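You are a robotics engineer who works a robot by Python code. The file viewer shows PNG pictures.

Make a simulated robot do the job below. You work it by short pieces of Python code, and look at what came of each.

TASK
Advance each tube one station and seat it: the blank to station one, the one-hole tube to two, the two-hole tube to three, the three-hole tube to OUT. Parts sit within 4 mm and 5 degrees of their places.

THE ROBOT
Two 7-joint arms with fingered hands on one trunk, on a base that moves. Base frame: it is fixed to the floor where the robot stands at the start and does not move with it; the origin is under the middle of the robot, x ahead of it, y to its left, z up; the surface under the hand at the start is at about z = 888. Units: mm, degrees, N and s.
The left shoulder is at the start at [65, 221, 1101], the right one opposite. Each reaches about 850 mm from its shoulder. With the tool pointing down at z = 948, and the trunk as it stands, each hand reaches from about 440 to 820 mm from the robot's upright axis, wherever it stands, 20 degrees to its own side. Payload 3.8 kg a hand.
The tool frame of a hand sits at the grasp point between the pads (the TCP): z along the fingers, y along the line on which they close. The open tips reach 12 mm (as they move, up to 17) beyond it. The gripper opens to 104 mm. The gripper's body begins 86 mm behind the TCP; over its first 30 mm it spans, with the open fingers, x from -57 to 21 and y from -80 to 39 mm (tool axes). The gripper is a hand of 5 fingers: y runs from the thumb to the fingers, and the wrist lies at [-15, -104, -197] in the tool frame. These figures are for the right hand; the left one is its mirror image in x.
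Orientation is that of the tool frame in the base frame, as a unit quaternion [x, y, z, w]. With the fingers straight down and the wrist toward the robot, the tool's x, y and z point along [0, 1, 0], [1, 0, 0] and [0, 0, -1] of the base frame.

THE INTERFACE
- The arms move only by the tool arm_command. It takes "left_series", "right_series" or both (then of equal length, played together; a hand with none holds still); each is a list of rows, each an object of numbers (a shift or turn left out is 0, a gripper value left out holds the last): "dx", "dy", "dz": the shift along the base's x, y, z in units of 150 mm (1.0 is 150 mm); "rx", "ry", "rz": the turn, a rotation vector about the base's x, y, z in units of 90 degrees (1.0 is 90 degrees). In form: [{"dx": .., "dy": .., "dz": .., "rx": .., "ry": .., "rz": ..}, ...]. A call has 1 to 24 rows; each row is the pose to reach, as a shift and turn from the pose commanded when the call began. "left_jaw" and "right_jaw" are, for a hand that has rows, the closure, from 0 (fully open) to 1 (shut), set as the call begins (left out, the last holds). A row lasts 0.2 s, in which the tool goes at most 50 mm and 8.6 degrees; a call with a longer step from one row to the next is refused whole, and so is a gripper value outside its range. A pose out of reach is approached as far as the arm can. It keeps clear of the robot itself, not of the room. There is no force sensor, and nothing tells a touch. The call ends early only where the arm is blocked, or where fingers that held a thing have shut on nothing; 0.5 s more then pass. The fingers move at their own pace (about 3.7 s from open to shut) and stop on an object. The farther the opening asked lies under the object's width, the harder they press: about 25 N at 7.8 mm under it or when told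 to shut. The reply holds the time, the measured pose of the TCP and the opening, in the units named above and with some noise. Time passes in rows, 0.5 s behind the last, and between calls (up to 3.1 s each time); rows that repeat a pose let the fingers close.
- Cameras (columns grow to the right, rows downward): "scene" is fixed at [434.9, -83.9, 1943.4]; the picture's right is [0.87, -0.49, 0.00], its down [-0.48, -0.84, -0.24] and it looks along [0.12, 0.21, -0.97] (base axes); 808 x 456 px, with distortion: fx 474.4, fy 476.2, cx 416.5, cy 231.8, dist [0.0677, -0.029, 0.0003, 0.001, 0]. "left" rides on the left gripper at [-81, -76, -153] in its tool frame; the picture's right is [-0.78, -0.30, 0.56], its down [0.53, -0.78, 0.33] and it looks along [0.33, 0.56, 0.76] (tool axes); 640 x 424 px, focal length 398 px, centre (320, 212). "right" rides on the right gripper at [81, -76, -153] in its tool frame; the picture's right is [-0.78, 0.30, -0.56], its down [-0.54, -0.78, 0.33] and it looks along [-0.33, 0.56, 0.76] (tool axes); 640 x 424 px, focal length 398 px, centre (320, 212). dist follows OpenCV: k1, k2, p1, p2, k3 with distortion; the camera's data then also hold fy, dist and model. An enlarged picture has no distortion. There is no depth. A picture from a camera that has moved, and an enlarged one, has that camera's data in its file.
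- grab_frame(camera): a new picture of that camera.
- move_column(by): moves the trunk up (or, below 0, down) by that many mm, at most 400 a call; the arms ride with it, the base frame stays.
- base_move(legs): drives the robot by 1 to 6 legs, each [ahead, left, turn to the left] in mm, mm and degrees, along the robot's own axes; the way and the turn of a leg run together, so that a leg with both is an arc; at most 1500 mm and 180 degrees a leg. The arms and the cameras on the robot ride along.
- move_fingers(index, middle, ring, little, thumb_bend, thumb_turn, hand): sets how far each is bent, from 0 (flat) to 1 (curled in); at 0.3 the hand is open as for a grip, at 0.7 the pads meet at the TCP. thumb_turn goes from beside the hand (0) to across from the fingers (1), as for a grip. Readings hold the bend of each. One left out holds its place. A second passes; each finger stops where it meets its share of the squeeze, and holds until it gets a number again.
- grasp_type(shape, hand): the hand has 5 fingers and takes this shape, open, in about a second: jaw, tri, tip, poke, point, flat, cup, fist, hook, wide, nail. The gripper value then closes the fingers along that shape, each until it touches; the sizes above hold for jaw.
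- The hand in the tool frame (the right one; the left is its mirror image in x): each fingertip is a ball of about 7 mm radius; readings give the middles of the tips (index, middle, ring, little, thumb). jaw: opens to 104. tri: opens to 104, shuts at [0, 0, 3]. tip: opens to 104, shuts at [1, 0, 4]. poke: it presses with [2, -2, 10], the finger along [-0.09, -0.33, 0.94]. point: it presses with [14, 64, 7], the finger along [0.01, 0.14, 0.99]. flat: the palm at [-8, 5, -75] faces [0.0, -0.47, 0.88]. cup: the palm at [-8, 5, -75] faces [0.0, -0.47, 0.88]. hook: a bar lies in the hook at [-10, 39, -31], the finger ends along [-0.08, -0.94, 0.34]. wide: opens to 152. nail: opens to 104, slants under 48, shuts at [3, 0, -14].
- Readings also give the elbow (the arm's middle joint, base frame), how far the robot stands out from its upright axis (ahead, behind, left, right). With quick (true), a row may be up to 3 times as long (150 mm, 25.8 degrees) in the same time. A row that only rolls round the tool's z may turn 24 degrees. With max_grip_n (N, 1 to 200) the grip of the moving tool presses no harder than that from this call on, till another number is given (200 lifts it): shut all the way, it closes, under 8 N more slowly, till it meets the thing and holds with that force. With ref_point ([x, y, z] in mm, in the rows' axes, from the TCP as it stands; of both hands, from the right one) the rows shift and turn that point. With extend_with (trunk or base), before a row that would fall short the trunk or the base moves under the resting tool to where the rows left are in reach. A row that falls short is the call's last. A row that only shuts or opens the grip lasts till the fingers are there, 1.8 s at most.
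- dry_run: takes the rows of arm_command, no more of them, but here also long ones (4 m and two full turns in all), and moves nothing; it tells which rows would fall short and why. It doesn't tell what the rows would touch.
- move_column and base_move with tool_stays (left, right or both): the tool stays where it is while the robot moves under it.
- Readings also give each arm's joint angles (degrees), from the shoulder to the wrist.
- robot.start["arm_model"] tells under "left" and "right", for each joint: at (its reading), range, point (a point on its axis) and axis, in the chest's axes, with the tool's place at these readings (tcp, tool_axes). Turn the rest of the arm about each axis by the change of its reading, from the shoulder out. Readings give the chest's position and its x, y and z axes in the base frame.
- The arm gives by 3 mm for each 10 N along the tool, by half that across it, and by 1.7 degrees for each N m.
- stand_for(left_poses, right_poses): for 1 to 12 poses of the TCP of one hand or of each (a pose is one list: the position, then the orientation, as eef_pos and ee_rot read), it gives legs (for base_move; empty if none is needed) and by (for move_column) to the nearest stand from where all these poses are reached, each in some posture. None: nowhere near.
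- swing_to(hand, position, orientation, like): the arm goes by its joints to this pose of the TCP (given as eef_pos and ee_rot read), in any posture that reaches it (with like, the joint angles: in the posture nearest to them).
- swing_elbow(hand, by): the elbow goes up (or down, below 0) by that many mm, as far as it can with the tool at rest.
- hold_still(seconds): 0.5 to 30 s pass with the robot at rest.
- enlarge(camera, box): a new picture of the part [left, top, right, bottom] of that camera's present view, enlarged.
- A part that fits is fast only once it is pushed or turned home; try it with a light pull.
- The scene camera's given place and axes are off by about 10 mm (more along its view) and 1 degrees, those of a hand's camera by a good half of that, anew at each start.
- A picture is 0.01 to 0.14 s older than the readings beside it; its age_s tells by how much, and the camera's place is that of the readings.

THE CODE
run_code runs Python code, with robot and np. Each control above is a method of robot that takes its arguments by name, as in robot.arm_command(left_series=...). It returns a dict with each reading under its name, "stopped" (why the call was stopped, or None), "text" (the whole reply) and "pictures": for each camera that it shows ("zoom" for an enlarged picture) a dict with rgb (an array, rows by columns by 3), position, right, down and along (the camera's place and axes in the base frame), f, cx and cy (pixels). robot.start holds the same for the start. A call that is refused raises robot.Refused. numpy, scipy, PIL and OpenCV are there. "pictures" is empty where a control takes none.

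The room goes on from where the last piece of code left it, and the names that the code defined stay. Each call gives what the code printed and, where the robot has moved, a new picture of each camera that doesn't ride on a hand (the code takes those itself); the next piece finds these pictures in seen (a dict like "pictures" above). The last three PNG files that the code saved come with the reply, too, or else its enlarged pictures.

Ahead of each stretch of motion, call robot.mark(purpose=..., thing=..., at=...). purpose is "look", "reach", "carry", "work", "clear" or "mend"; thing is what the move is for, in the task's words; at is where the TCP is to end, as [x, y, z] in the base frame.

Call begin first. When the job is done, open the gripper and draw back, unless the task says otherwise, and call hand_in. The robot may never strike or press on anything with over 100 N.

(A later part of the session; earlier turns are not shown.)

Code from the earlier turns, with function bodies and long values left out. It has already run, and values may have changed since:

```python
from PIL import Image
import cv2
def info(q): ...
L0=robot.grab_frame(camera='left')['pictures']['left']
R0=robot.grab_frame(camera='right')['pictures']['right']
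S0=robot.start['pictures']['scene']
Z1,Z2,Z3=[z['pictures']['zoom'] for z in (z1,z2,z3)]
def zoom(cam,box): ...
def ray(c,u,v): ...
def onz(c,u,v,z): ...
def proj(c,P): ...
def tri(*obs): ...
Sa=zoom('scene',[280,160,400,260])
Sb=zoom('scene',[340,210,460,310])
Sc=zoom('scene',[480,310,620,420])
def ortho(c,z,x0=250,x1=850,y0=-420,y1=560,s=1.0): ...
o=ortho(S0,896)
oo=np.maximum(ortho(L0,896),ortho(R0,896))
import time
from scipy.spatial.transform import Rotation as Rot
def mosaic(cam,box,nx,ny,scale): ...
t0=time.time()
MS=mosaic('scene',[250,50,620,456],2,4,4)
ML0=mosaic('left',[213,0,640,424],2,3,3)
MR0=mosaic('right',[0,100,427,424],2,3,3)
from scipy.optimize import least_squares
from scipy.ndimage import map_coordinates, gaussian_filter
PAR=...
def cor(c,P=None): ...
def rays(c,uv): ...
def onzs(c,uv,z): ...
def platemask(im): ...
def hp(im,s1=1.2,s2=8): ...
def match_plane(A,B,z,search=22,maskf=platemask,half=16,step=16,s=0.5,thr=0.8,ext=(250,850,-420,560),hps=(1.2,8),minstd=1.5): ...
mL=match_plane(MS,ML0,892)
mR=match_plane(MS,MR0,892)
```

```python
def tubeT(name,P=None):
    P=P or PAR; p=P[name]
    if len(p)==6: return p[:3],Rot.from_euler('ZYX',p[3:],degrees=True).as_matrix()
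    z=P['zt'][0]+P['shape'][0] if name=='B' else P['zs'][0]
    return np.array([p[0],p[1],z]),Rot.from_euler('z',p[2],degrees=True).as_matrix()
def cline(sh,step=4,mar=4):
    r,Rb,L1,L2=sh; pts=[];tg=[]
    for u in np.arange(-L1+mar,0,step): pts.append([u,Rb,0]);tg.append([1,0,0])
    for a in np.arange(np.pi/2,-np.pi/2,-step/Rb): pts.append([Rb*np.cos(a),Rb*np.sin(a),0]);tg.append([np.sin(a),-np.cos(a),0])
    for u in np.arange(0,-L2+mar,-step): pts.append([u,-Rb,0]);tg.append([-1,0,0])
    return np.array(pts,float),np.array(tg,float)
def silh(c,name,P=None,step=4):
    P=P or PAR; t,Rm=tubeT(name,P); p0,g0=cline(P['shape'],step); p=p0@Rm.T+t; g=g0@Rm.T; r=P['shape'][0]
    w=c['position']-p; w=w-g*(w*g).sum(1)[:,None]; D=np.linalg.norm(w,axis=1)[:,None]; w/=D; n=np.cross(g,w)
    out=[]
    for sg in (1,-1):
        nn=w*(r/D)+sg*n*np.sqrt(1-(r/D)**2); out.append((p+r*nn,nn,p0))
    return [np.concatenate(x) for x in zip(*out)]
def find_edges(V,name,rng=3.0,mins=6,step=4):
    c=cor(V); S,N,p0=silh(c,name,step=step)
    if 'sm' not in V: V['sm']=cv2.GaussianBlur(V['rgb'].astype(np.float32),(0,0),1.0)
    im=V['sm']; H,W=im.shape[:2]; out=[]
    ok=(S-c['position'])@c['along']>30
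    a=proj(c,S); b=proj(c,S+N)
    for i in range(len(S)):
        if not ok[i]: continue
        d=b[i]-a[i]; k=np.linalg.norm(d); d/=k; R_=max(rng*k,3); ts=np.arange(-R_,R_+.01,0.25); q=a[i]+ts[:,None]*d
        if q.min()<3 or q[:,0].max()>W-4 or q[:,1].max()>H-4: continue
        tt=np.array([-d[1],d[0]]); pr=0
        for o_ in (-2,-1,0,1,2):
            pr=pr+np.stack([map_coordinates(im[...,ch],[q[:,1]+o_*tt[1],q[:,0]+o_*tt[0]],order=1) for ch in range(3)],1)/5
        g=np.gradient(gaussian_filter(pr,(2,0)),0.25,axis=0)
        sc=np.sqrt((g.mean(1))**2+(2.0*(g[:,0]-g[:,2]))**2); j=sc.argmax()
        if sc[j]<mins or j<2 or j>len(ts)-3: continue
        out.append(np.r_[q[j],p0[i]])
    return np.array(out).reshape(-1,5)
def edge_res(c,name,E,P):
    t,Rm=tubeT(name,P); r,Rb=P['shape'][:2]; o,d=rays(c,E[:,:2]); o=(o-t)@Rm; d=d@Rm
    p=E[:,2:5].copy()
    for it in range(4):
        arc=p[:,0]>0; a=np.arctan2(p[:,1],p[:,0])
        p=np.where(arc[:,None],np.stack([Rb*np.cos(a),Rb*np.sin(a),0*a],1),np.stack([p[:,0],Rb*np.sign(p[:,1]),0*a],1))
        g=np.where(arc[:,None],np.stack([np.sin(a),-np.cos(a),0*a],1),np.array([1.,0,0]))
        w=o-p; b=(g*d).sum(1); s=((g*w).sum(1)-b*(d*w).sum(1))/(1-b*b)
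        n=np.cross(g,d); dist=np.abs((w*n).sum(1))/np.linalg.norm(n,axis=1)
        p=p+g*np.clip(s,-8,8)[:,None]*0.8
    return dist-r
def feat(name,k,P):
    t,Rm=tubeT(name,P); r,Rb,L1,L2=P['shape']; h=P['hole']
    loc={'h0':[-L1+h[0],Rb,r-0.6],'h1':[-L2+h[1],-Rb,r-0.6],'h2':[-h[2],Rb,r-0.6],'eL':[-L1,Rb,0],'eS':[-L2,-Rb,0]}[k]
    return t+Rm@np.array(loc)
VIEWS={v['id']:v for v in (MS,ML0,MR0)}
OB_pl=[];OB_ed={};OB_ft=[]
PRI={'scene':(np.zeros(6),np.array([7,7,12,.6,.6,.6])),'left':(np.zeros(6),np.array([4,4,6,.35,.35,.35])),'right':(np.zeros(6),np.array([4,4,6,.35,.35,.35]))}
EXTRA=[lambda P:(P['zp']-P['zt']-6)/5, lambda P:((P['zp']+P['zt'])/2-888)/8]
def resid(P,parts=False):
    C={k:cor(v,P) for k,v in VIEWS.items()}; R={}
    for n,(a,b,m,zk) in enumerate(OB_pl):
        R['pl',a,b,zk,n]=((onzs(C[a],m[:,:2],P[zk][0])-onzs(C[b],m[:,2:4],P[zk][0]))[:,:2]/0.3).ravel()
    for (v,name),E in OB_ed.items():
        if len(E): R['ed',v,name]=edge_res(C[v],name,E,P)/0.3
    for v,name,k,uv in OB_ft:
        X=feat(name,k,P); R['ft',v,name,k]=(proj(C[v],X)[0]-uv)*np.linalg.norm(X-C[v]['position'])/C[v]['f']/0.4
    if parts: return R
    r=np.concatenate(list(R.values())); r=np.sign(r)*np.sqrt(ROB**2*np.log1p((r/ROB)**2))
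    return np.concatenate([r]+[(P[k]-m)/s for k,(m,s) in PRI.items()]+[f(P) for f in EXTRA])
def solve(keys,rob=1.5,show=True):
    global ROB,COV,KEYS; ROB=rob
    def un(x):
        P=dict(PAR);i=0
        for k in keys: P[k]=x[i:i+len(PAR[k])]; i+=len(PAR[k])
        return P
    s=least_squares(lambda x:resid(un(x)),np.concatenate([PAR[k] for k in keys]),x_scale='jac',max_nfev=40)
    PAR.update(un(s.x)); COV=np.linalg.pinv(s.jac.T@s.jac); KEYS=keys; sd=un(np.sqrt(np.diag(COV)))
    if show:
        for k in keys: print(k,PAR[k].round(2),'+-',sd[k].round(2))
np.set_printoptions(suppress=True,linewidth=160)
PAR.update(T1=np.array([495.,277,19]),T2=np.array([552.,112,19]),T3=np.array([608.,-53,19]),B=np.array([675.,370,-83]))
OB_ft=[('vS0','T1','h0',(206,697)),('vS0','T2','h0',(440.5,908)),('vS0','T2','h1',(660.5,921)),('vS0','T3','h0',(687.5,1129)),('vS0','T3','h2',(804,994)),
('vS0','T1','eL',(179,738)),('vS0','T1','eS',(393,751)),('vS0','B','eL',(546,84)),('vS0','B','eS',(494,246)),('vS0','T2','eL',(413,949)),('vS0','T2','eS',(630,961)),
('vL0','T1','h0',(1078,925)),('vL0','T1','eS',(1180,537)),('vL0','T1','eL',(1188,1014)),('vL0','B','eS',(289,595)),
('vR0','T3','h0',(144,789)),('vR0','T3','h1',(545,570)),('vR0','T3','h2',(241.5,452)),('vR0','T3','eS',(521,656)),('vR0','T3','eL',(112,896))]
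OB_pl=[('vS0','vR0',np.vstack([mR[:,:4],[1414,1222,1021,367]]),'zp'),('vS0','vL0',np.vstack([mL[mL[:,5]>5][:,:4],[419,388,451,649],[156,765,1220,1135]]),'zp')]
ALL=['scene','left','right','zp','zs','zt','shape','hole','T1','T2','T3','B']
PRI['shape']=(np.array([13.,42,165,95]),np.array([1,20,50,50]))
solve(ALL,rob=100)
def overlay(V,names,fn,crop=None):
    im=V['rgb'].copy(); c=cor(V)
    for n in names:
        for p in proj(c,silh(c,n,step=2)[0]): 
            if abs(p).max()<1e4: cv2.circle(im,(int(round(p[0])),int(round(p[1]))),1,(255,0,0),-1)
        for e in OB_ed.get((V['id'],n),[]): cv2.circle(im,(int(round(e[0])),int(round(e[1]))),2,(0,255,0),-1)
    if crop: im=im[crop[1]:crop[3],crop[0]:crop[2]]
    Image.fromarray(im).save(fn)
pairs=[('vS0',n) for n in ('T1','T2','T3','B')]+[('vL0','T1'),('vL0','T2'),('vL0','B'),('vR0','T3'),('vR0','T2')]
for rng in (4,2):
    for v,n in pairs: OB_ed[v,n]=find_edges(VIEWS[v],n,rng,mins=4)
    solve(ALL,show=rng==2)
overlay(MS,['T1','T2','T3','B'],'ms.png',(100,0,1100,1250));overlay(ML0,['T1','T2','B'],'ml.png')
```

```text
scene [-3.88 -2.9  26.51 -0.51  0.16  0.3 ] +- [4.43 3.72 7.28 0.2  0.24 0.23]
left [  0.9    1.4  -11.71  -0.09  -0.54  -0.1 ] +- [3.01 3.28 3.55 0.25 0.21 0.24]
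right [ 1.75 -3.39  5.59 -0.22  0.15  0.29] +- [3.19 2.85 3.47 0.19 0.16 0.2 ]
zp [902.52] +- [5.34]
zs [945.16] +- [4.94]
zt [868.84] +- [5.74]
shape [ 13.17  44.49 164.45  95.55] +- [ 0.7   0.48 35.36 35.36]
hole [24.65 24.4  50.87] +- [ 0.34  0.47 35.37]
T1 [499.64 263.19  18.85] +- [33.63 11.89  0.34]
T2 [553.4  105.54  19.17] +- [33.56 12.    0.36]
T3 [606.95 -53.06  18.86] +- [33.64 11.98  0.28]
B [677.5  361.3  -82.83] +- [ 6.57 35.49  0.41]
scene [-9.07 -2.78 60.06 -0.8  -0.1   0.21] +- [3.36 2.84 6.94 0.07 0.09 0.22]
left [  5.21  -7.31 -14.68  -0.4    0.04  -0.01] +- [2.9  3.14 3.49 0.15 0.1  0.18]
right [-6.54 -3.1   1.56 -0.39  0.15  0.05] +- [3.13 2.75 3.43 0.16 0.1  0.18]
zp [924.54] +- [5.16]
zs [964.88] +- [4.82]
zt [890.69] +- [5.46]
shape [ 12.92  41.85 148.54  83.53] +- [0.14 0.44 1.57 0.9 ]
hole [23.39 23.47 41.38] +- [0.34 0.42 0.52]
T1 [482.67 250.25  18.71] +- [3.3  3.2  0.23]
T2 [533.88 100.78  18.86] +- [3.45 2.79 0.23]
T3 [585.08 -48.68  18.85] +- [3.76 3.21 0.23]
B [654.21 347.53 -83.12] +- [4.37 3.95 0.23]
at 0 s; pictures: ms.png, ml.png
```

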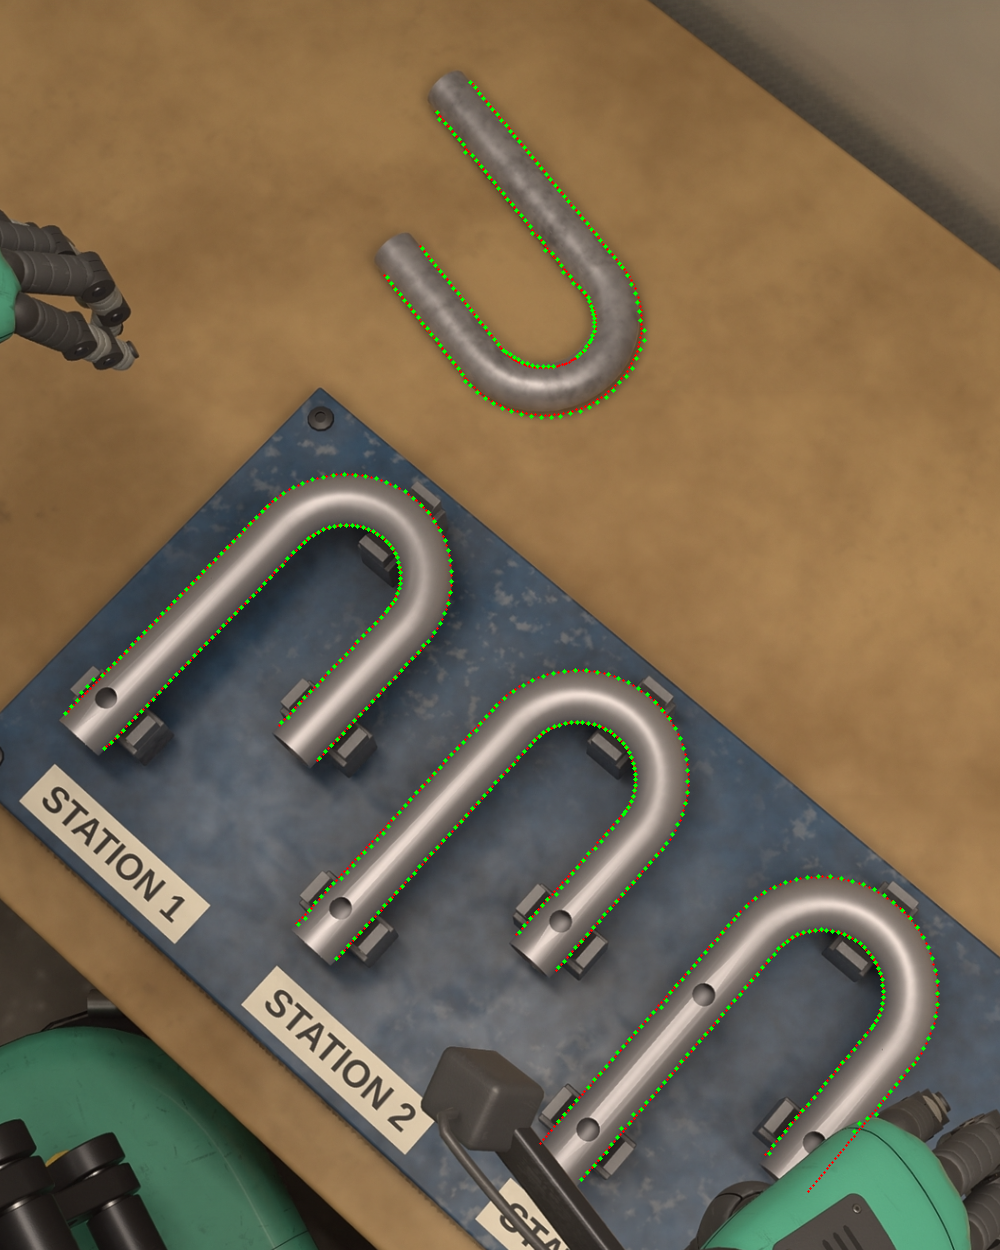

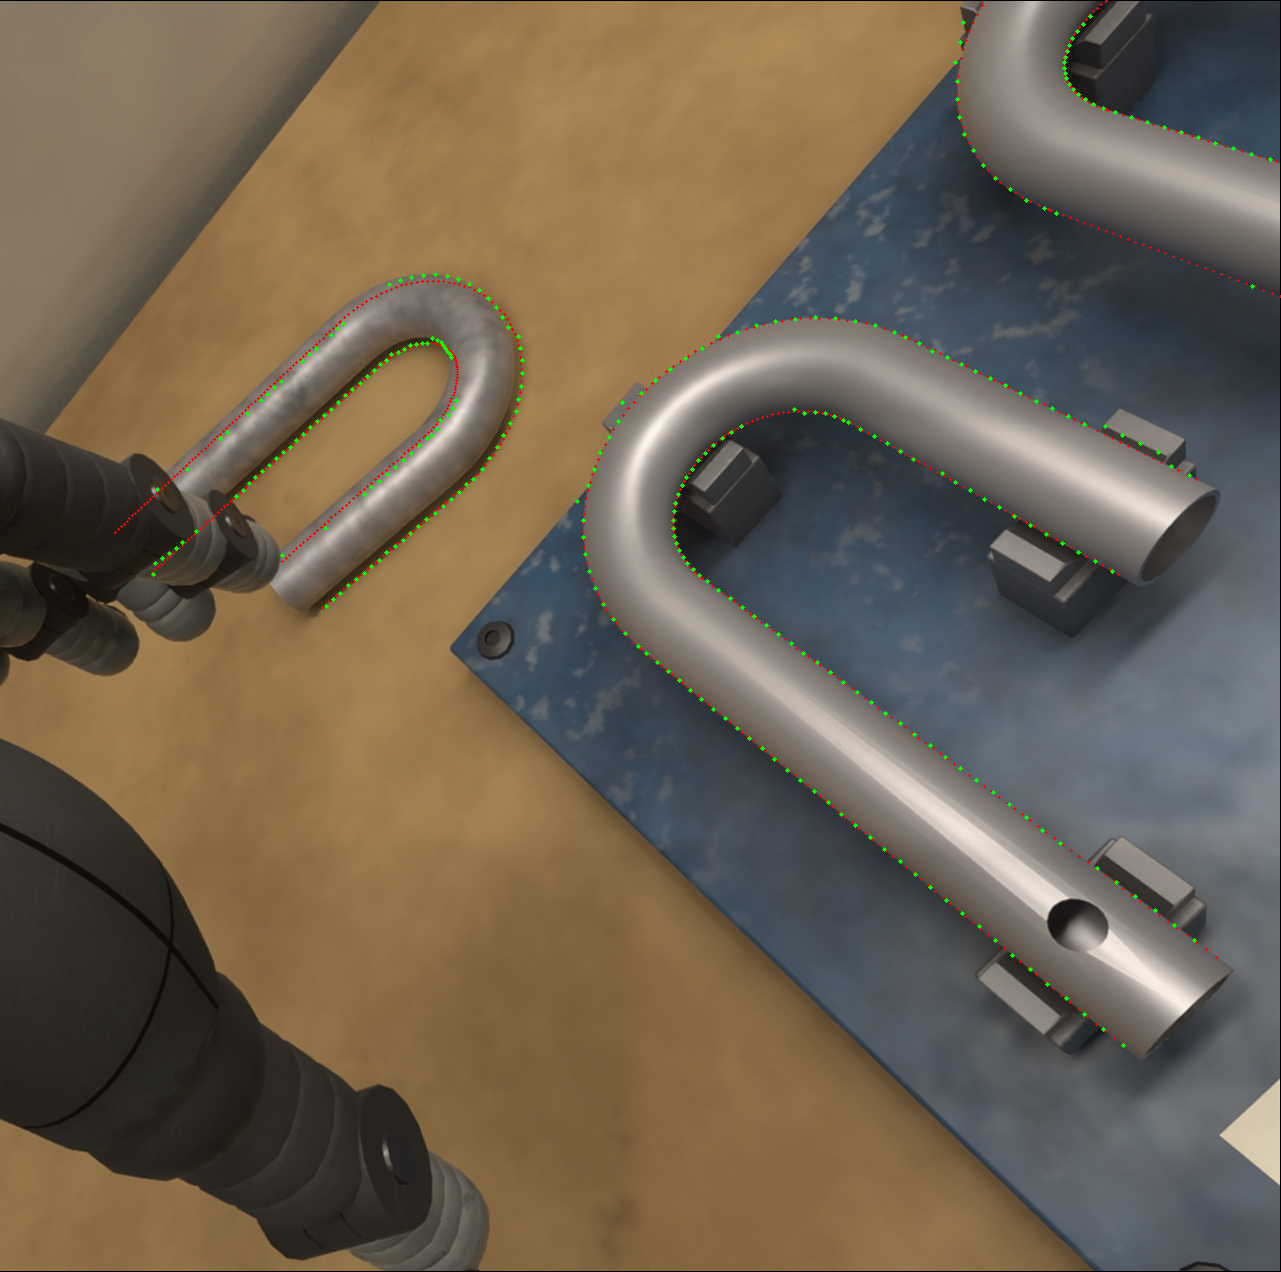

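```python
def find_edges(V,name,rng=3.0,mins=4,step=4,chroma=False):
    c=cor(V); S,N,p0=silh(c,name,step=step)
    if 'sm' not in V: V['sm']=cv2.GaussianBlur(V['rgb'].astype(np.float32),(0,0),1.0)
    im=V['sm']; H,W=im.shape[:2]; out=[]
    ok=(S-c['position'])@c['along']>30
    a=proj(c,S); b=proj(c,S+N)
    for i in range(len(S)):
        if not ok[i]: continue
        d=b[i]-a[i]; k=np.linalg.norm(d); d/=k; R_=max(rng*k,3); ts=np.arange(-R_,R_+.01,0.25); q=a[i]+ts[:,None]*d
        if q.min()<3 or q[:,0].max()>W-4 or q[:,1].max()>H-4: continue
        tt=np.array([-d[1],d[0]]); pr=0
        for o_ in (-2,-1,0,1,2):
            pr=pr+np.stack([map_coordinates(im[...,ch],[q[:,1]+o_*tt[1],q[:,0]+o_*tt[0]],order=1) for ch in range(3)],1)/5
        pr=gaussian_filter(pr,(2,0)); g=np.gradient(pr,0.25,axis=0)
        if chroma:
            ra=pr[:,2]/np.maximum(pr[:,0],1); sc=-np.gradient(ra,0.25)*200
            if ra[-1]>0.56: continue
        else: sc=np.sqrt((g.mean(1))**2+(2.0*(g[:,0]-g[:,2]))**2)
        j=sc.argmax()
        if sc[j]<mins or j<2 or j>len(ts)-3: continue
        out.append(np.r_[q[j],p0[i]])
    return np.array(out).reshape(-1,5)
def tablemask(im):
    im=cv2.GaussianBlur(im,(0,0),2).astype(float)+1
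    return (im[...,2]/im[...,0]<0.56)&(im[...,2]/im[...,0]>0.35)&(im[...,0]>90)
EXTRA=[]
for rng in (5,2):
    for v in ('vS0','vL0'): OB_ed[v,'B']=find_edges(VIEWS[v],'B',rng,chroma=True)
    solve(ALL,show=False)
mL=match_plane(MS,ML0,PAR['zp'][0],search=4,half=10,step=10); mR=match_plane(MS,MR0,PAR['zp'][0],search=4,half=10,step=14)
for m in (mL,mR): print(len(m),np.round(np.percentile(m[:,4:],[0,10,50,90,100],axis=0),2).T)
OB_pl=[('vS0','vR0',mR,'zp'),('vS0','vL0',mL,'zp')]
solve(ALL)
tL=match_plane(MS,ML0,PAR['zt'][0],search=15,half=30,step=30,s=1,maskf=tablemask,hps=(2,10),minstd=0.3,thr=0.6,ext=(250,1000,-500,650))
tR=match_plane(MS,MR0,PAR['zt'][0],search=15,half=30,step=30,s=1,maskf=tablemask,hps=(2,10),minstd=0.3,thr=0.6,ext=(250,1000,-500,650))
for m in (tL,tR): print(len(m),np.round(np.percentile(m[:,4:],[0,10,50,90,100],axis=0),2).T)
for k,r in resid(PAR,True).items(): print(k,len(r),np.round(np.median(abs(r)),2))
overlay(ML0,['T1','T2','B'],'ml.png',(100,200,700,700))
```

```text
28 [[-0.35 -0.28 -0.07  0.05  0.18]
 [-0.43 -0.32 -0.05  0.09  0.27]
 [ 0.8   0.81  0.9   0.96  0.99]]
48 [[-0.2  -0.11 -0.03  0.11  0.38]
 [-0.39 -0.09 -0.02  0.09  0.18]
 [ 0.8   0.91  0.98  0.99  1.  ]]
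scene [-15.02   3.    50.11  -0.2    0.45   0.13] +- [3.53 2.8  7.5  0.06 0.09 0.22]
left [  1.88  -8.1  -15.17  -0.44  -0.27  -0.04] +- [2.91 3.4  3.96 0.14 0.09 0.17]
right [-4.08 -4.09  0.62 -0.03  0.24  0.3 ] +- [3.14 2.77 3.96 0.15 0.09 0.18]
zp [922.41] +- [6.94]
zs [963.87] +- [6.47]
zt [895.34] +- [7.26]
shape [ 13.05  42.33 150.42  84.61] +- [0.17 0.54 1.94 1.11]
hole [23.43 23.4  42.25] +- [0.38 0.46 0.61]
T1 [487.14 254.03  18.89] +- [3.54 3.44 0.23]
T2 [538.91 102.77  18.95] +- [3.83 2.78 0.23]
T3 [590.61 -48.63  18.79] +- [4.29 3.37 0.23]
B [660.44 353.64 -83.13] +- [5.11 4.43 0.23]
43 [[-2.96 -1.01 -0.29  0.06  1.82]
 [-0.21 -0.04  0.25  1.48  6.64]
 [ 0.62  0.73  0.94  0.99  1.  ]]
11 [[-2.33 -1.23 -0.3  -0.21  0.78]
 [-0.03  0.02  0.15  1.65  2.82]
 [ 0.6   0.61  0.88  0.98  0.98]]
('pl', 'vS0', 'vR0', 'zp', 0) 96 0.17
('pl', 'vS0', 'vL0', 'zp', 1) 56 0.31
('ed', 'vS0', 'T1') 168 0.21
('ed', 'vS0', 'T2') 168 0.37
('ed', 'vS0', 'T3') 156 0.36
('ed', 'vS0', 'B') 184 0.97
('ed', 'vL0', 'T1') 161 0.37
('ed', 'vL0', 'T2') 42 0.27
('ed', 'vL0', 'B') 157 0.25
('ed', 'vR0', 'T3') 157 0.33
('ed', 'vR0', 'T2') 7 0.29
('ft', 'vS0', 'T1', 'h0') 2 0.7
('ft', 'vS0', 'T2', 'h0') 2 0.21
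('ft', 'vS0', 'T2', 'h1') 2 0.19
('ft', 'vS0', 'T3', 'h0') 2 0.33
('ft', 'vS0', 'T3', 'h2') 2 0.29
('ft', 'vS0', 'T1', 'eL') 2 0.75
('ft', 'vS0', 'T1', 'eS') 2 1.99
('ft', 'vS0', 'B', 'eL') 2 3.46
('ft', 'vS0', 'B', 'eS') 2 3.15
('ft', 'vS0', 'T2', 'eL') 2 2.59
('ft', 'vS0', 'T2', 'eS') 2 1.27
('ft', 'vL0', 'T1', 'h0') 2 0.26
('ft', 'vL0', 'T1', 'eS') 2 1.07
('ft', 'vL0', 'T1', 'eL') 2 0.74
('ft', 'vL0', 'B', 'eS') 2 6.32
('ft', 'vR0', 'T3', 'h0') 2 0.32
('ft', 'vR0', 'T3', 'h1') 2 0.42
('ft', 'vR0', 'T3', 'h2') 2 0.17
('ft', 'vR0', 'T3', 'eS') 2 0.51
('ft', 'vR0', 'T3', 'eL') 2 0.53
at 0 s; pictures: ml.png
```

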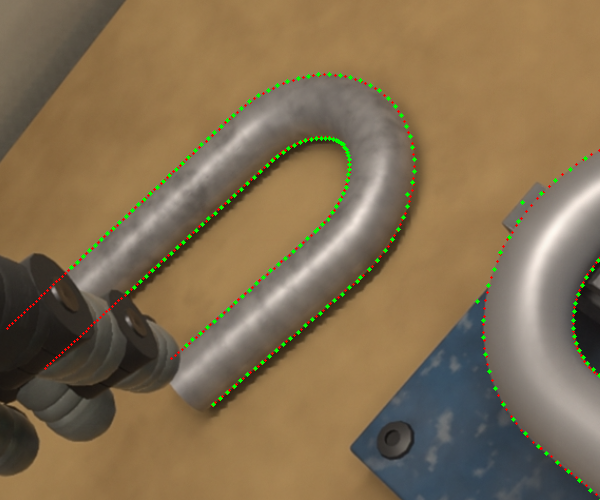

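```python
def resid(P,parts=False):
    C={k:cor(v,P) for k,v in VIEWS.items()}; R={}; sc=43/P['shape'][1]
    for n,(a,b,m,zk) in enumerate(OB_pl):
        R['pl',a,b,zk,n]=sc*((onzs(C[a],m[:,:2],P[zk][0])-onzs(C[b],m[:,2:4],P[zk][0]))[:,:2]/(0.25 if zk=='zp' else 0.5)).ravel()
    for (v,name),E in OB_ed.items():
        if len(E):
            r=edge_res(C[v],name,E,P)
            if name=='B': r=r-P['eb'][0 if v[1]=='S' else 1]
            R['ed',v,name]=sc*r/0.5
    for v,name,k,uv in OB_ft:
        X=feat(name,k,P); R['ft',v,name,k]=sc*(proj(C[v],X)[0]-uv)*np.linalg.norm(X-C[v]['position'])/C[v]['f']/(0.4 if k[0]=='h' else 1.0)
    if parts: return R
    r=np.concatenate(list(R.values())); r=np.sign(r)*np.sqrt(ROB**2*np.log1p((r/ROB)**2))
    return np.concatenate([r]+[(P[k]-m)/s for k,(m,s) in PRI.items()]+[f(P) for f in EXTRA])
PAR['eb']=np.zeros(2); ALL=ALL+['eb']
PRI['scene']=(np.zeros(6),np.array([7,7,20,.6,.6,.6]))
for k in('left','right'): PRI[k]=(np.zeros(6),np.array([4,4,10,.35,.35,.35]))
OB_pl+= [('vS0','vL0',tL[tL[:,6]>0.9],'zt'),('vS0','vR0',tR[tR[:,6]>0.9],'zt')]
solve(ALL)
def tips(rd,h):
    return np.array(rd[h+'_fingertips'])@Rot.from_quat(rd[h+'_ee_rot']).as_matrix().T+np.array(rd[h+'_eef_pos'])
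def drawtips(V,rd,h,im=None):
    im=V['rgb'].copy() if im is None else im
    for c,col in ((V,(255,255,0)),(cor(V),(255,0,0))):
        for X in tips(rd,h):
            w=X-c['position']; w/=np.linalg.norm(w); a=np.cross(w,[0,0,1.]); a/=np.linalg.norm(a); b=np.cross(w,a)
            th=np.linspace(0,2*np.pi,40); q=proj(c,X+7*(np.outer(np.cos(th),a)+np.outer(np.sin(th),b)))
            cv2.polylines(im,[q.round().astype(np.int32)],True,col,1)
    return im
Image.fromarray(drawtips(ML0,robot.start,'left')[380:,:600]).save('a.png')
Image.fromarray(drawtips(MR0,robot.start,'right')[:,650:]).save('b.png')
Image.fromarray(drawtips(MS,robot.start,'left')[150:450,:320]).resize((960,900)).save('c.png')
```

```text
scene [-5.33  1.86 20.43 -0.21  0.45  0.14] +- [4.4  2.92 8.9  0.07 0.1  0.22]
left [ 0.07  1.47 -6.68 -0.42 -0.34 -0.  ] +- [3.08 3.58 5.69 0.13 0.09 0.17]
right [ 2.09 -2.43 10.77 -0.05  0.21  0.3 ] +- [3.46 2.81 5.69 0.15 0.1  0.18]
zp [891.87] +- [9.34]
zs [935.93] +- [8.76]
zt [863.74] +- [9.72]
shape [ 13.88  44.93 159.73  89.79] +- [0.21 0.68 2.44 1.43]
hole [24.91 24.81 44.87] +- [0.57 0.66 0.75]
T1 [496.22 263.48  18.87] +- [4.62 3.76 0.23]
T2 [551.11 102.96  18.96] +- [5.06 2.84 0.23]
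T3 [605.98 -57.71  18.78] +- [5.66 3.73 0.23]
B [679.94 369.08 -83.15] +- [6.77 5.05 0.23]
eb [-0.35  0.02] +- [0.04 0.05]
at 0 s; pictures: a.png, b.png, c.png
```

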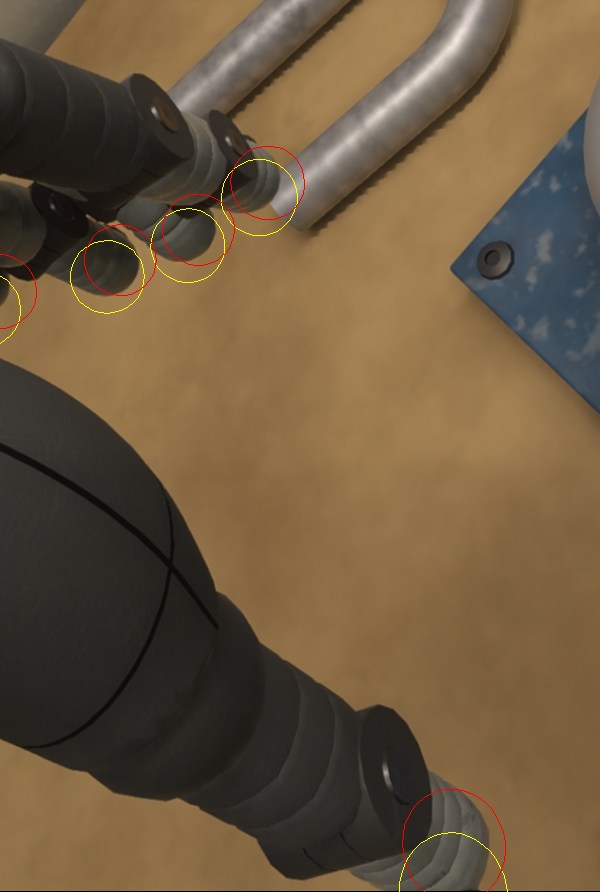

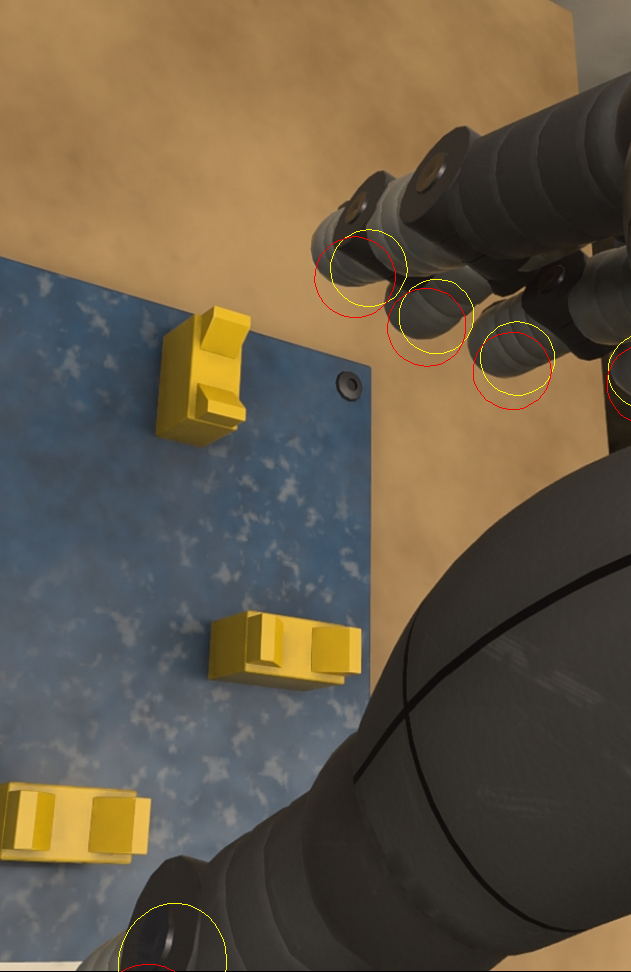

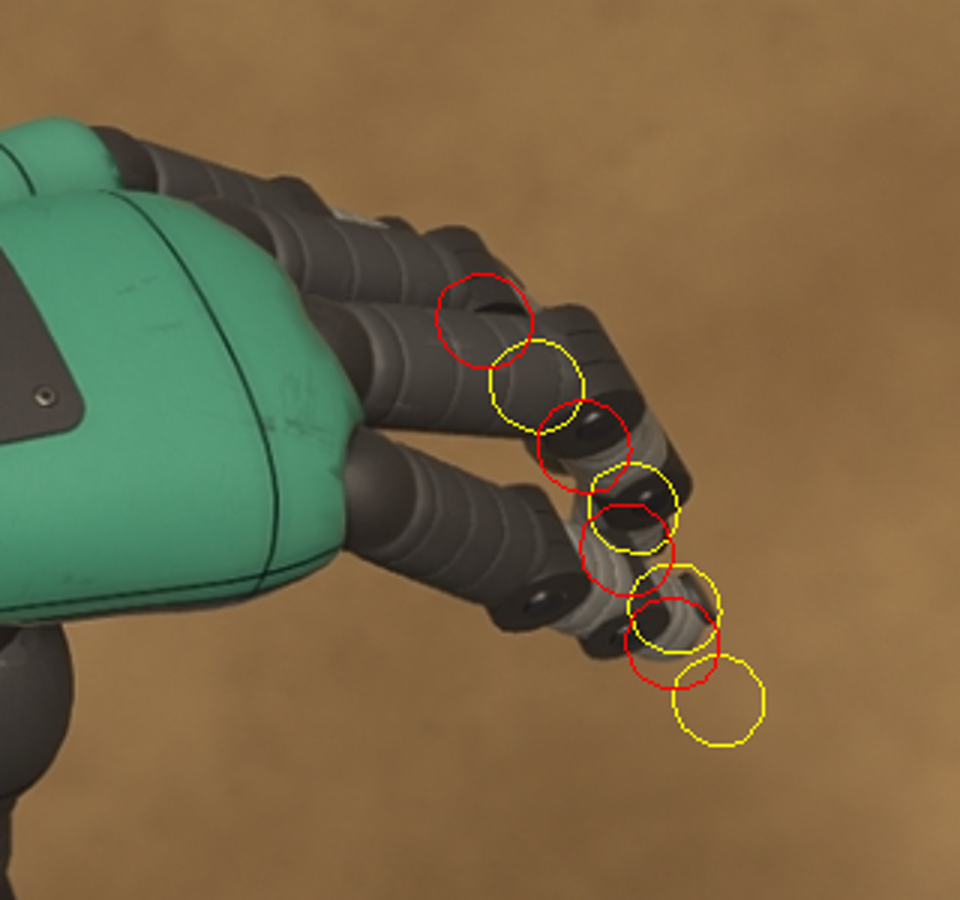

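```python
NOM=np.array([[6,58.5,3.2],[-11,58.8,3.8],[-28,60,0],[-43,57,-19],[0,-59.3,2]],float)
def nomtips(rd,h):
    return (NOM*([-1,1,1] if h=='left' else [1,1,1]))@Rot.from_quat(rd[h+'_ee_rot']).as_matrix().T+np.array(rd[h+'_eef_pos'])
tl,tr=nomtips(robot.start,'left'),nomtips(robot.start,'right')
OB_pt=[('vL0',tl[0],(243,557),1),('vL0',tl[1],(180,606),1),('vL0',tl[2],(102,640),1),('vL0',tl[4],(436,1220),2),
('vR0',tr[0],(998,250),1),('vR0',tr[1],(1071,302),1),('vR0',tr[2],(1155,341),1),('vS0',tl[0],(222.7,355.5),1.2)]
def ptres(P):
    o=[]
    for v,X,uv,s in OB_pt:
        c=cor(VIEWS[v],P); o.append((proj(c,X)[0]-uv)*np.linalg.norm(X-c['position'])/c['f']/s)
    return np.concatenate(o)
EXTRA=[ptres]
PRI['shape']=(np.array([14.,45,160,90]),np.array([1,1,5,5]))
solve(ALL); print(ptres(PAR).round(1))
print(MR0['position'],R0['position'],ML0['position'],L0['position'])
# OUT blocks: mid of jaw tops
cS,cR=cor(MS),cor(MR0)
def loc(name,X): t,Rm=tubeT(name); return (np.atleast_2d(X)-t)@Rm
for z in (PAR['zs'][0]-4,PAR['zs'][0]):
  print(z)
  for nm,c,a,b in [('T3 long',cR,(46,787),(231,797)),('T3 short',cR,(464,570),(593,589)),('OUT long',cR,(676,820),(791,826)),('OUT short',cR,(917,640),(1004,650)),('OUT bend',cR,(876,411),(882,319))]:
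    X=loc('T3',onzs(c,[a,b],z)); print(nm,X.mean(0).round(1),np.linalg.norm(X[0]-X[1]).round(1))
def Rdown(h): return Rot.from_euler('z',h,degrees=True)*Rot.from_matrix(np.array([[0,1,0],[1,0,0],[0,0,-1.]]).T)
CMD={h:(np.array(robot.start[h+'_eef_pos'],float),Rdown(0)) for h in('left','right')}
def row(h,p,R):
    p0,R0_=CMD[h]; d=(np.array(p)-p0)/150; r=(R*R0_.inv()).as_rotvec(degrees=True)/90
    return dict(zip(('dx','dy','dz','rx','ry','rz'),map(float,np.r_[d,r])))
def gp(name,u=-42,dz=0):
    t,Rm=tubeT(name); return t+Rm@np.array([u,0,dz])
PAR['T4']=PAR['T3']+(PAR['T3']-PAR['T1'])/2
def dry(h,L):
    r=robot.dry_run(**{h+'_series':[row(h,p,R) for p,R in L]}); print(r['text']); return r
H=108.9
dry('right',[(gp('T3',dz=90),Rdown(H)),(gp('T3'),Rdown(H)),(gp('T3',dz=50),Rdown(H)),(gp('T4',dz=50),Rdown(H)),(gp('T4'),Rdown(H)),(gp('T4',dz=50),Rdown(H)),(gp('T2',dz=50),Rdown(H)),(gp('T2'),Rdown(H)),(gp('T1',dz=50),Rdown(H)),(gp('T1'),Rdown(H))])
dry('left',[(gp('B',dz=90),Rdown(6.9)),(gp('B'),Rdown(6.9)),(gp('B',dz=120),Rdown(6.9)),(gp('T1',dz=50),Rdown(H)),(gp('T1'),Rdown(H))]);
```

```text
scene [-4.71  5.55 19.03 -0.23  0.48  0.23] +- [1.66 1.24 1.67 0.07 0.08 0.1 ]
left [ 3.56  2.4  -6.15 -0.37 -0.3   0.07] +- [0.59 0.57 1.28 0.08 0.07 0.08]
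right [ 3.31  1.41 13.06 -0.11  0.25  0.36] +- [0.66 0.58 1.29 0.11 0.07 0.08]
zp [887.46] +- [2.19]
zs [931.73] +- [2.03]
zt [859.17] +- [2.31]
shape [ 13.95  45.14 160.47  90.2 ] +- [0.05 0.16 0.68 0.56]
hole [25.02 24.92 45.08] +- [0.45 0.56 0.34]
T1 [495.59 261.05  18.77] +- [1.14 0.7  0.11]
T2 [550.47  99.68  18.86] +- [1.26 0.46 0.12]
T3 [605.32 -61.82  18.68] +- [1.44 0.75 0.11]
B [680.35 366.81 -83.25] +- [1.77 1.04 0.11]
eb [-0.36  0.02] +- [0.04 0.05]
[ 0.2 -0.   0.  -0.1  0.3  0.1 -0.5  0.   0.1 -0.  -0.1  0.2  0.1  0.1 -0.1 -0.1]
[ 436.7  -52.  1339.3] [ 436.7  -52.  1339.3] [ 311.8  269.5 1265.6] [ 311.8  269.5 1265.6]
927.7310873238802
T3 long [-135.7   45.    -4. ] 42.0
T3 short [-65.2 -45.2  -4. ] 41.9
OUT long [-135.6 -126.    -4. ] 42.0
OUT short [ -65.6 -216.2   -4. ] 42.0
OUT bend [  44.9 -171.1   -4. ] 42.1
931.7310873238802
T3 long [-135.8   45.1    0. ] 41.6
T3 short [-66.  -44.2   0. ] 41.5
OUT long [-135.7 -124.2    0. ] 41.6
OUT short [ -66.4 -213.5    0. ] 41.5
OUT bend [  42.9 -168.9    0. ] 41.7
right hand would fall short: row 1, 2, 3, 4, 5, 6, 7, 8, 9, 10 (row 1: joint 7 at its end (1 is at the shoulder); short by 105.0 mm and 63.0 degrees; another posture of the arm reaches the last pose; with extend_with the robot looks for a place from which the rows are in reach)
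right fingertips at the last pose, as now bent (base frame): [[431.0, 300.0, 929.0], [447.0, 307.0, 928.0], [463.0, 312.0, 932.0], [478.0, 315.0, 951.0], [475.0, 192.0, 930.0]]
every row is in reach
left fingertips at the last pose, as now bent (base frame): [[442.0, 304.0, 930.0], [426.0, 299.0, 929.0], [410.0, 294.0, 933.0], [396.0, 287.0, 952.0], [475.0, 191.0, 931.0]]
at 0 s; pictures: scene
```

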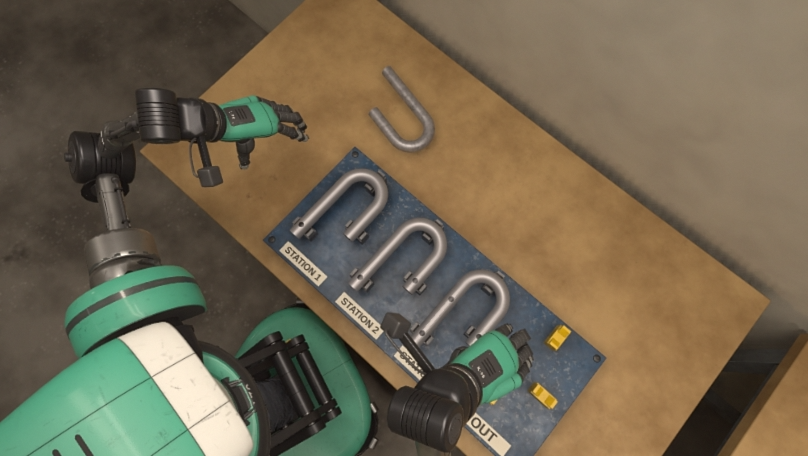

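```python
cS,cL=cor(MS),cor(ML0); Z1['cam']='scene'; cZ=cor(Z1)
Rl=Rot.from_quat(robot.start['left_ee_rot']).as_matrix(); pl=np.array(robot.start['left_eef_pos'])
for nm,a,b in [('PIP',(cS,550/3,150+603/3),(cL,163,492)),('DIP',(cS,622/3,150+637/3),(cL,236,523)),('thumbIP',(cZ,147,50),(cL,397,1157)),('thumbtip',(cZ,140,82),(cL,436,1220))]:
    X,e=tri(a,b); print(nm,((X-pl)@Rl).round(1),e)
H=18.8-90
u=-15
dry('right',[(gp('T3',u,90),Rdown(H)),(gp('T3',u),Rdown(H)),(gp('T3',u,50),Rdown(H)),(gp('T4',u,50),Rdown(H)),(gp('T4',u),Rdown(H)),(gp('T4',u,50),Rdown(H)),(gp('T2',u,50),Rdown(H)),(gp('T2',u,-8),Rdown(H)),(gp('T2',u,50),Rdown(H)),(gp('T3',u,-8),Rdown(H))])
dry('left',[(gp('T1',-42,90),Rdown(H)),(gp('T1',-42),Rdown(H)),(gp('T2',-42,50),Rdown(H)),(gp('T2',-42),Rdown(H)),(gp('B',-28,120),Rdown(6.8)),(gp('B',-28),Rdown(6.8)),(gp('B',-28,120),Rdown(6.8)),(gp('T1',-28,50),Rdown(108.8)),(gp('T1',-28),Rdown(108.8))]);
AM=robot.start['arm_model']; chP=np.array(robot.start['chest position']); chR=np.array(robot.start['chest axes']).T
def fk(h,q):
    m=AM[h]; R=np.eye(3); t=np.zeros(3); pts=[]
    for i in range(7):
        p=np.array(m['point'][i]); a=np.array(m['axis'][i]); pts.append(chR@(R@p+t)+chP)
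        Ri=Rot.from_rotvec(a/np.linalg.norm(a)*np.radians(q[i]-m['at'][i])).as_matrix()
        t=t+R@(p-Ri@p); R=R@Ri
    return chR@(R@np.array(m['tcp'])+t)+chP, chR@R@np.array(m['tool_axes']).T, np.array(pts)
def ik(h,p,R,q0):
    lo,hi=np.array(AM[h]['range']).T
    def f(q):
        a,b,_=fk(h,q); return np.r_[a-p,5*(Rot.from_matrix(b)*R.inv()).as_rotvec(degrees=True),0.02*(q-q0)]
    s=least_squares(f,np.clip(q0,lo+1,hi-1),bounds=(lo,hi)); return s.x,np.linalg.norm(s.fun[:6])
for h,L in (('right',[(gp('T3',u,90),H),(gp('T3',u),H),(gp('T4',u),H),(gp('T2',u),H)]),('left',[(gp('T1'),H),(gp('T2'),H),(gp('B',-28),6.8),(gp('T1',-28,50),60),(gp('T1',-28),108.8)])):
    q=np.array(AM[h]['at'])
    for p,hh in L:
        q,e=ik(h,p,Rdown(hh),q); pts=fk(h,q)[2]; print(h,p.round(),hh,q.round(),round(e,1),'elbow',pts[3].round(),'wrist',pts[5].round())
```

```text
PIP [-16.7  43.7 -36.9] [0.0, 0.0]
DIP [-15.1  50.6 -14.2] [0.3, 0.3]
thumbIP [ 19.6 -46.3  16.6] [8.4, 8.4]
thumbtip [ -4.9 -60.6  -5.3] [0.0, 0.0]
every row is in reach
right fingertips at the last pose, as now bent (base frame): [[615.0, -120.0, 921.0], [599.0, -126.0, 920.0], [583.0, -132.0, 924.0], [568.0, -134.0, 943.0], [572.0, -11.0, 922.0]]
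every row is in reach
left fingertips at the last pose, as now bent (base frame): [[456.0, 308.0, 930.0], [439.0, 304.0, 929.0], [423.0, 299.0, 933.0], [410.0, 291.0, 952.0], [488.0, 195.0, 931.0]]
right [ 591.  -67. 1022.] -71.2 [ 120.    8.  -97.   67. -102.  115.  -59.] 0.0 elbow [ 345. -234. 1191.] wrist [ 543.   27. 1219.]
right [591. -67. 932.] -71.2 [ 112.   10. -101.   71. -106.  109.  -52.] 0.0 elbow [ 355. -242. 1151.] wrist [ 543.   27. 1129.]
right [ 646. -228.  932.] -71.2 [ 113.   27. -105.   71. -111.   99.  -68.] 0.0 elbow [ 334. -330. 1152.] wrist [ 598. -134. 1129.]
right [536.  95. 932.] -71.2 [ 110.  -19.  -98.   49. -103.  114.  -47.] 0.0 elbow [ 331. -100. 1138.] wrist [ 488.  189. 1129.]
left [456. 248. 932.] -71.2 [ 38.  51.  -5. 113.  89. -97. -36.] 0.0 elbow [177. 446. 949.] wrist [ 436.  351. 1129.]
left [511.  86. 932.] -71.2 [ 57.  28. -27. 105.  71. -95. -23.] 0.0 elbow [274. 347. 937.] wrist [ 491.  190. 1129.]
left [677. 395. 873.] 6.8 [ 60.  39. -21.  72.  38. -75.  10.] 0.0 elbow [258. 398. 969.] wrist [ 572.  397. 1070.]
left [469. 252. 982.] 60 [ 114.   58.  -90.  123.   69. -115.  116.] 0.0 elbow [ 241.  453. 1141.] wrist [ 404.  169. 1179.]
left [469. 252. 932.] 108.8 [ 124.   43. -114.  104.   95. -115.  163.] 0.0 elbow [ 284.  400. 1182.] wrist [ 489.  148. 1129.]
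at 0 s; pictures: scene
```

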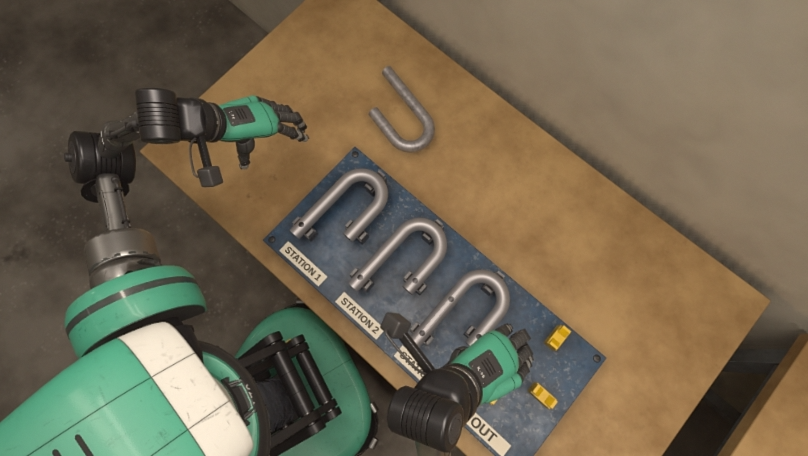

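```python
from scipy.interpolate import CubicSpline
def gp(name,u=-30,dz=0,v=None):
    t,Rm=tubeT(name); return t+Rm@np.array([u,PAR['shape'][1] if v is None else v,dz])
def ease(n,a=0.3):
    t=np.linspace(0,1,2001); v=np.minimum(1,np.minimum(t,1-t)/a); s=np.cumsum(v); s=(s-s[0])/(s[-1]-s[0])
    return np.interp(np.arange(1,n+1)/n,t,s)
def path(h,pts,R1,n,rad=25,rspan=(0,1),a=0.3,start=None):
    p0,R0_=start or CMD[h]; W=[p0]+[np.array(p,float) for p in pts]; Q=[W[0]]
    for i in range(1,len(W)-1):
        d0=W[i]-W[i-1]; d1=W[i+1]-W[i]; l0,l1=np.linalg.norm(d0),np.linalg.norm(d1)
        A=W[i]-d0/l0*min(rad,l0*(0.99 if i==1 else .5)); B=W[i]+d1/l1*min(rad,l1*(0.99 if i==len(W)-2 else .5))
        Q+=[(1-t)**2*A+2*t*(1-t)*W[i]+t*t*B for t in np.linspace(0,1,20)]
    Q=np.array(Q+[W[-1]]); s=np.r_[0,np.cumsum(np.linalg.norm(np.diff(Q,axis=0),axis=1)+1e-9)]; s/=s[-1]
    rv=(R1*R0_.inv()).as_rotvec(); L=[]
    for e in ease(n,a):
        L.append((np.array([np.interp(e,s,Q[:,k]) for k in range(3)]),Rot.from_rotvec(rv*np.clip((e-rspan[0])/(rspan[1]-rspan[0]),0,1))*R0_))
    return L
def steps(h,L):
    L2=[CMD[h]]+L
    return max(np.linalg.norm(b[0]-a[0]) for a,b in zip(L2,L2[1:])),max(np.degrees((b[1]*a[1].inv()).magnitude()) for a,b in zip(L2,L2[1:]))
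def go(left=None,right=None,**kw):
    global RD
    for h,L in (('left',left),('right',right)):
        if L: kw[h+'_series']=[row(h,p,R) for p,R in L]
    RD=robot.arm_command(**kw)
    print('t',RD['time'],'stopped',RD['stopped'],'chest',RD['chest position'])
    for h,L in (('left',left),('right',right)):
        if L:
            CMD[h]=L[-1]
            print(h,'pos',RD[h+'_eef_pos'],'err',(np.array(RD[h+'_eef_pos'])-L[-1][0]).round(1),(Rot.from_quat(RD[h+'_ee_rot'])*L[-1][1].inv()).as_rotvec(degrees=True).round(2),'w',RD[h+'_gripper_width'],'\n bend',RD[h+'_bend'],'tips',RD[h+'_fingertips'],'\n q',RD[h+'_joint angles'],'elbow',RD[h+'_elbow'])
    ex=[k for k in RD if k not in robot.start]
    if ex or RD['stopped']: print({k:RD[k] for k in ex})
    return RD
HS=18.75-90
G3=gp('T3',-26,-4)
L=path('right',[G3+[0,0,100],G3+[0,0,55]],Rdown(HS),13,rad=60,a=0.25,rspan=(0,0.97))
print(steps('right',L))
r=dry('right',L+[(G3,Rdown(HS)),(G3+[0,0,45],Rdown(HS)),(gp('T4',-26,40),Rdown(HS)),(gp('T4',-26,-4),Rdown(HS))])
if 'every row is in reach' in r['text']:
    robot.mark(purpose='reach',thing='three-hole tube',at=G3.round(1).tolist())
    go(right=L,right_jaw=0.44)
    MR1=mosaic('right',[0,0,640,424],3,3,2); MR1['id']='vR1'; MR1['rd']=RD
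    overlay(MR1,['T3'],'a.png')
```

```text
(np.float64(24.5723200522351), np.float64(7.533703409992072))
every row is in reach
right fingertips at the last pose, as now bent (base frame): [[645.0, -242.0, 925.0], [629.0, -248.0, 924.0], [613.0, -254.0, 928.0], [598.0, -257.0, 947.0], [602.0, -133.0, 926.0]]
t 3.1 stopped None chest [27.0, -0.4, 1108.8]
right pos [566.8, -27.1, 982.5] err [ 0.6  0.3 -0.2] [0.09 0.13 0.01] w 57.2 
 bend [0.48, 0.48, 0.47, 0.48, 0.49, 1.0] tips [[5.8, 36.0, 4.0], [-12.0, 35.8, 4.0], [-26.5, 36.3, 0.8], [-43.2, 39.1, -11.7], [0.1, -36.5, 3.1]] 
 q [124.1, 3.0, -108.4, 69.8, -90.1, 107.9, -50.2] elbow [339.8, -209.0, 1205.7]
{"right joints allow a turn about the tool's z of": [40.0, -120.0]}
at 3 s; pictures: scene, a.png
```

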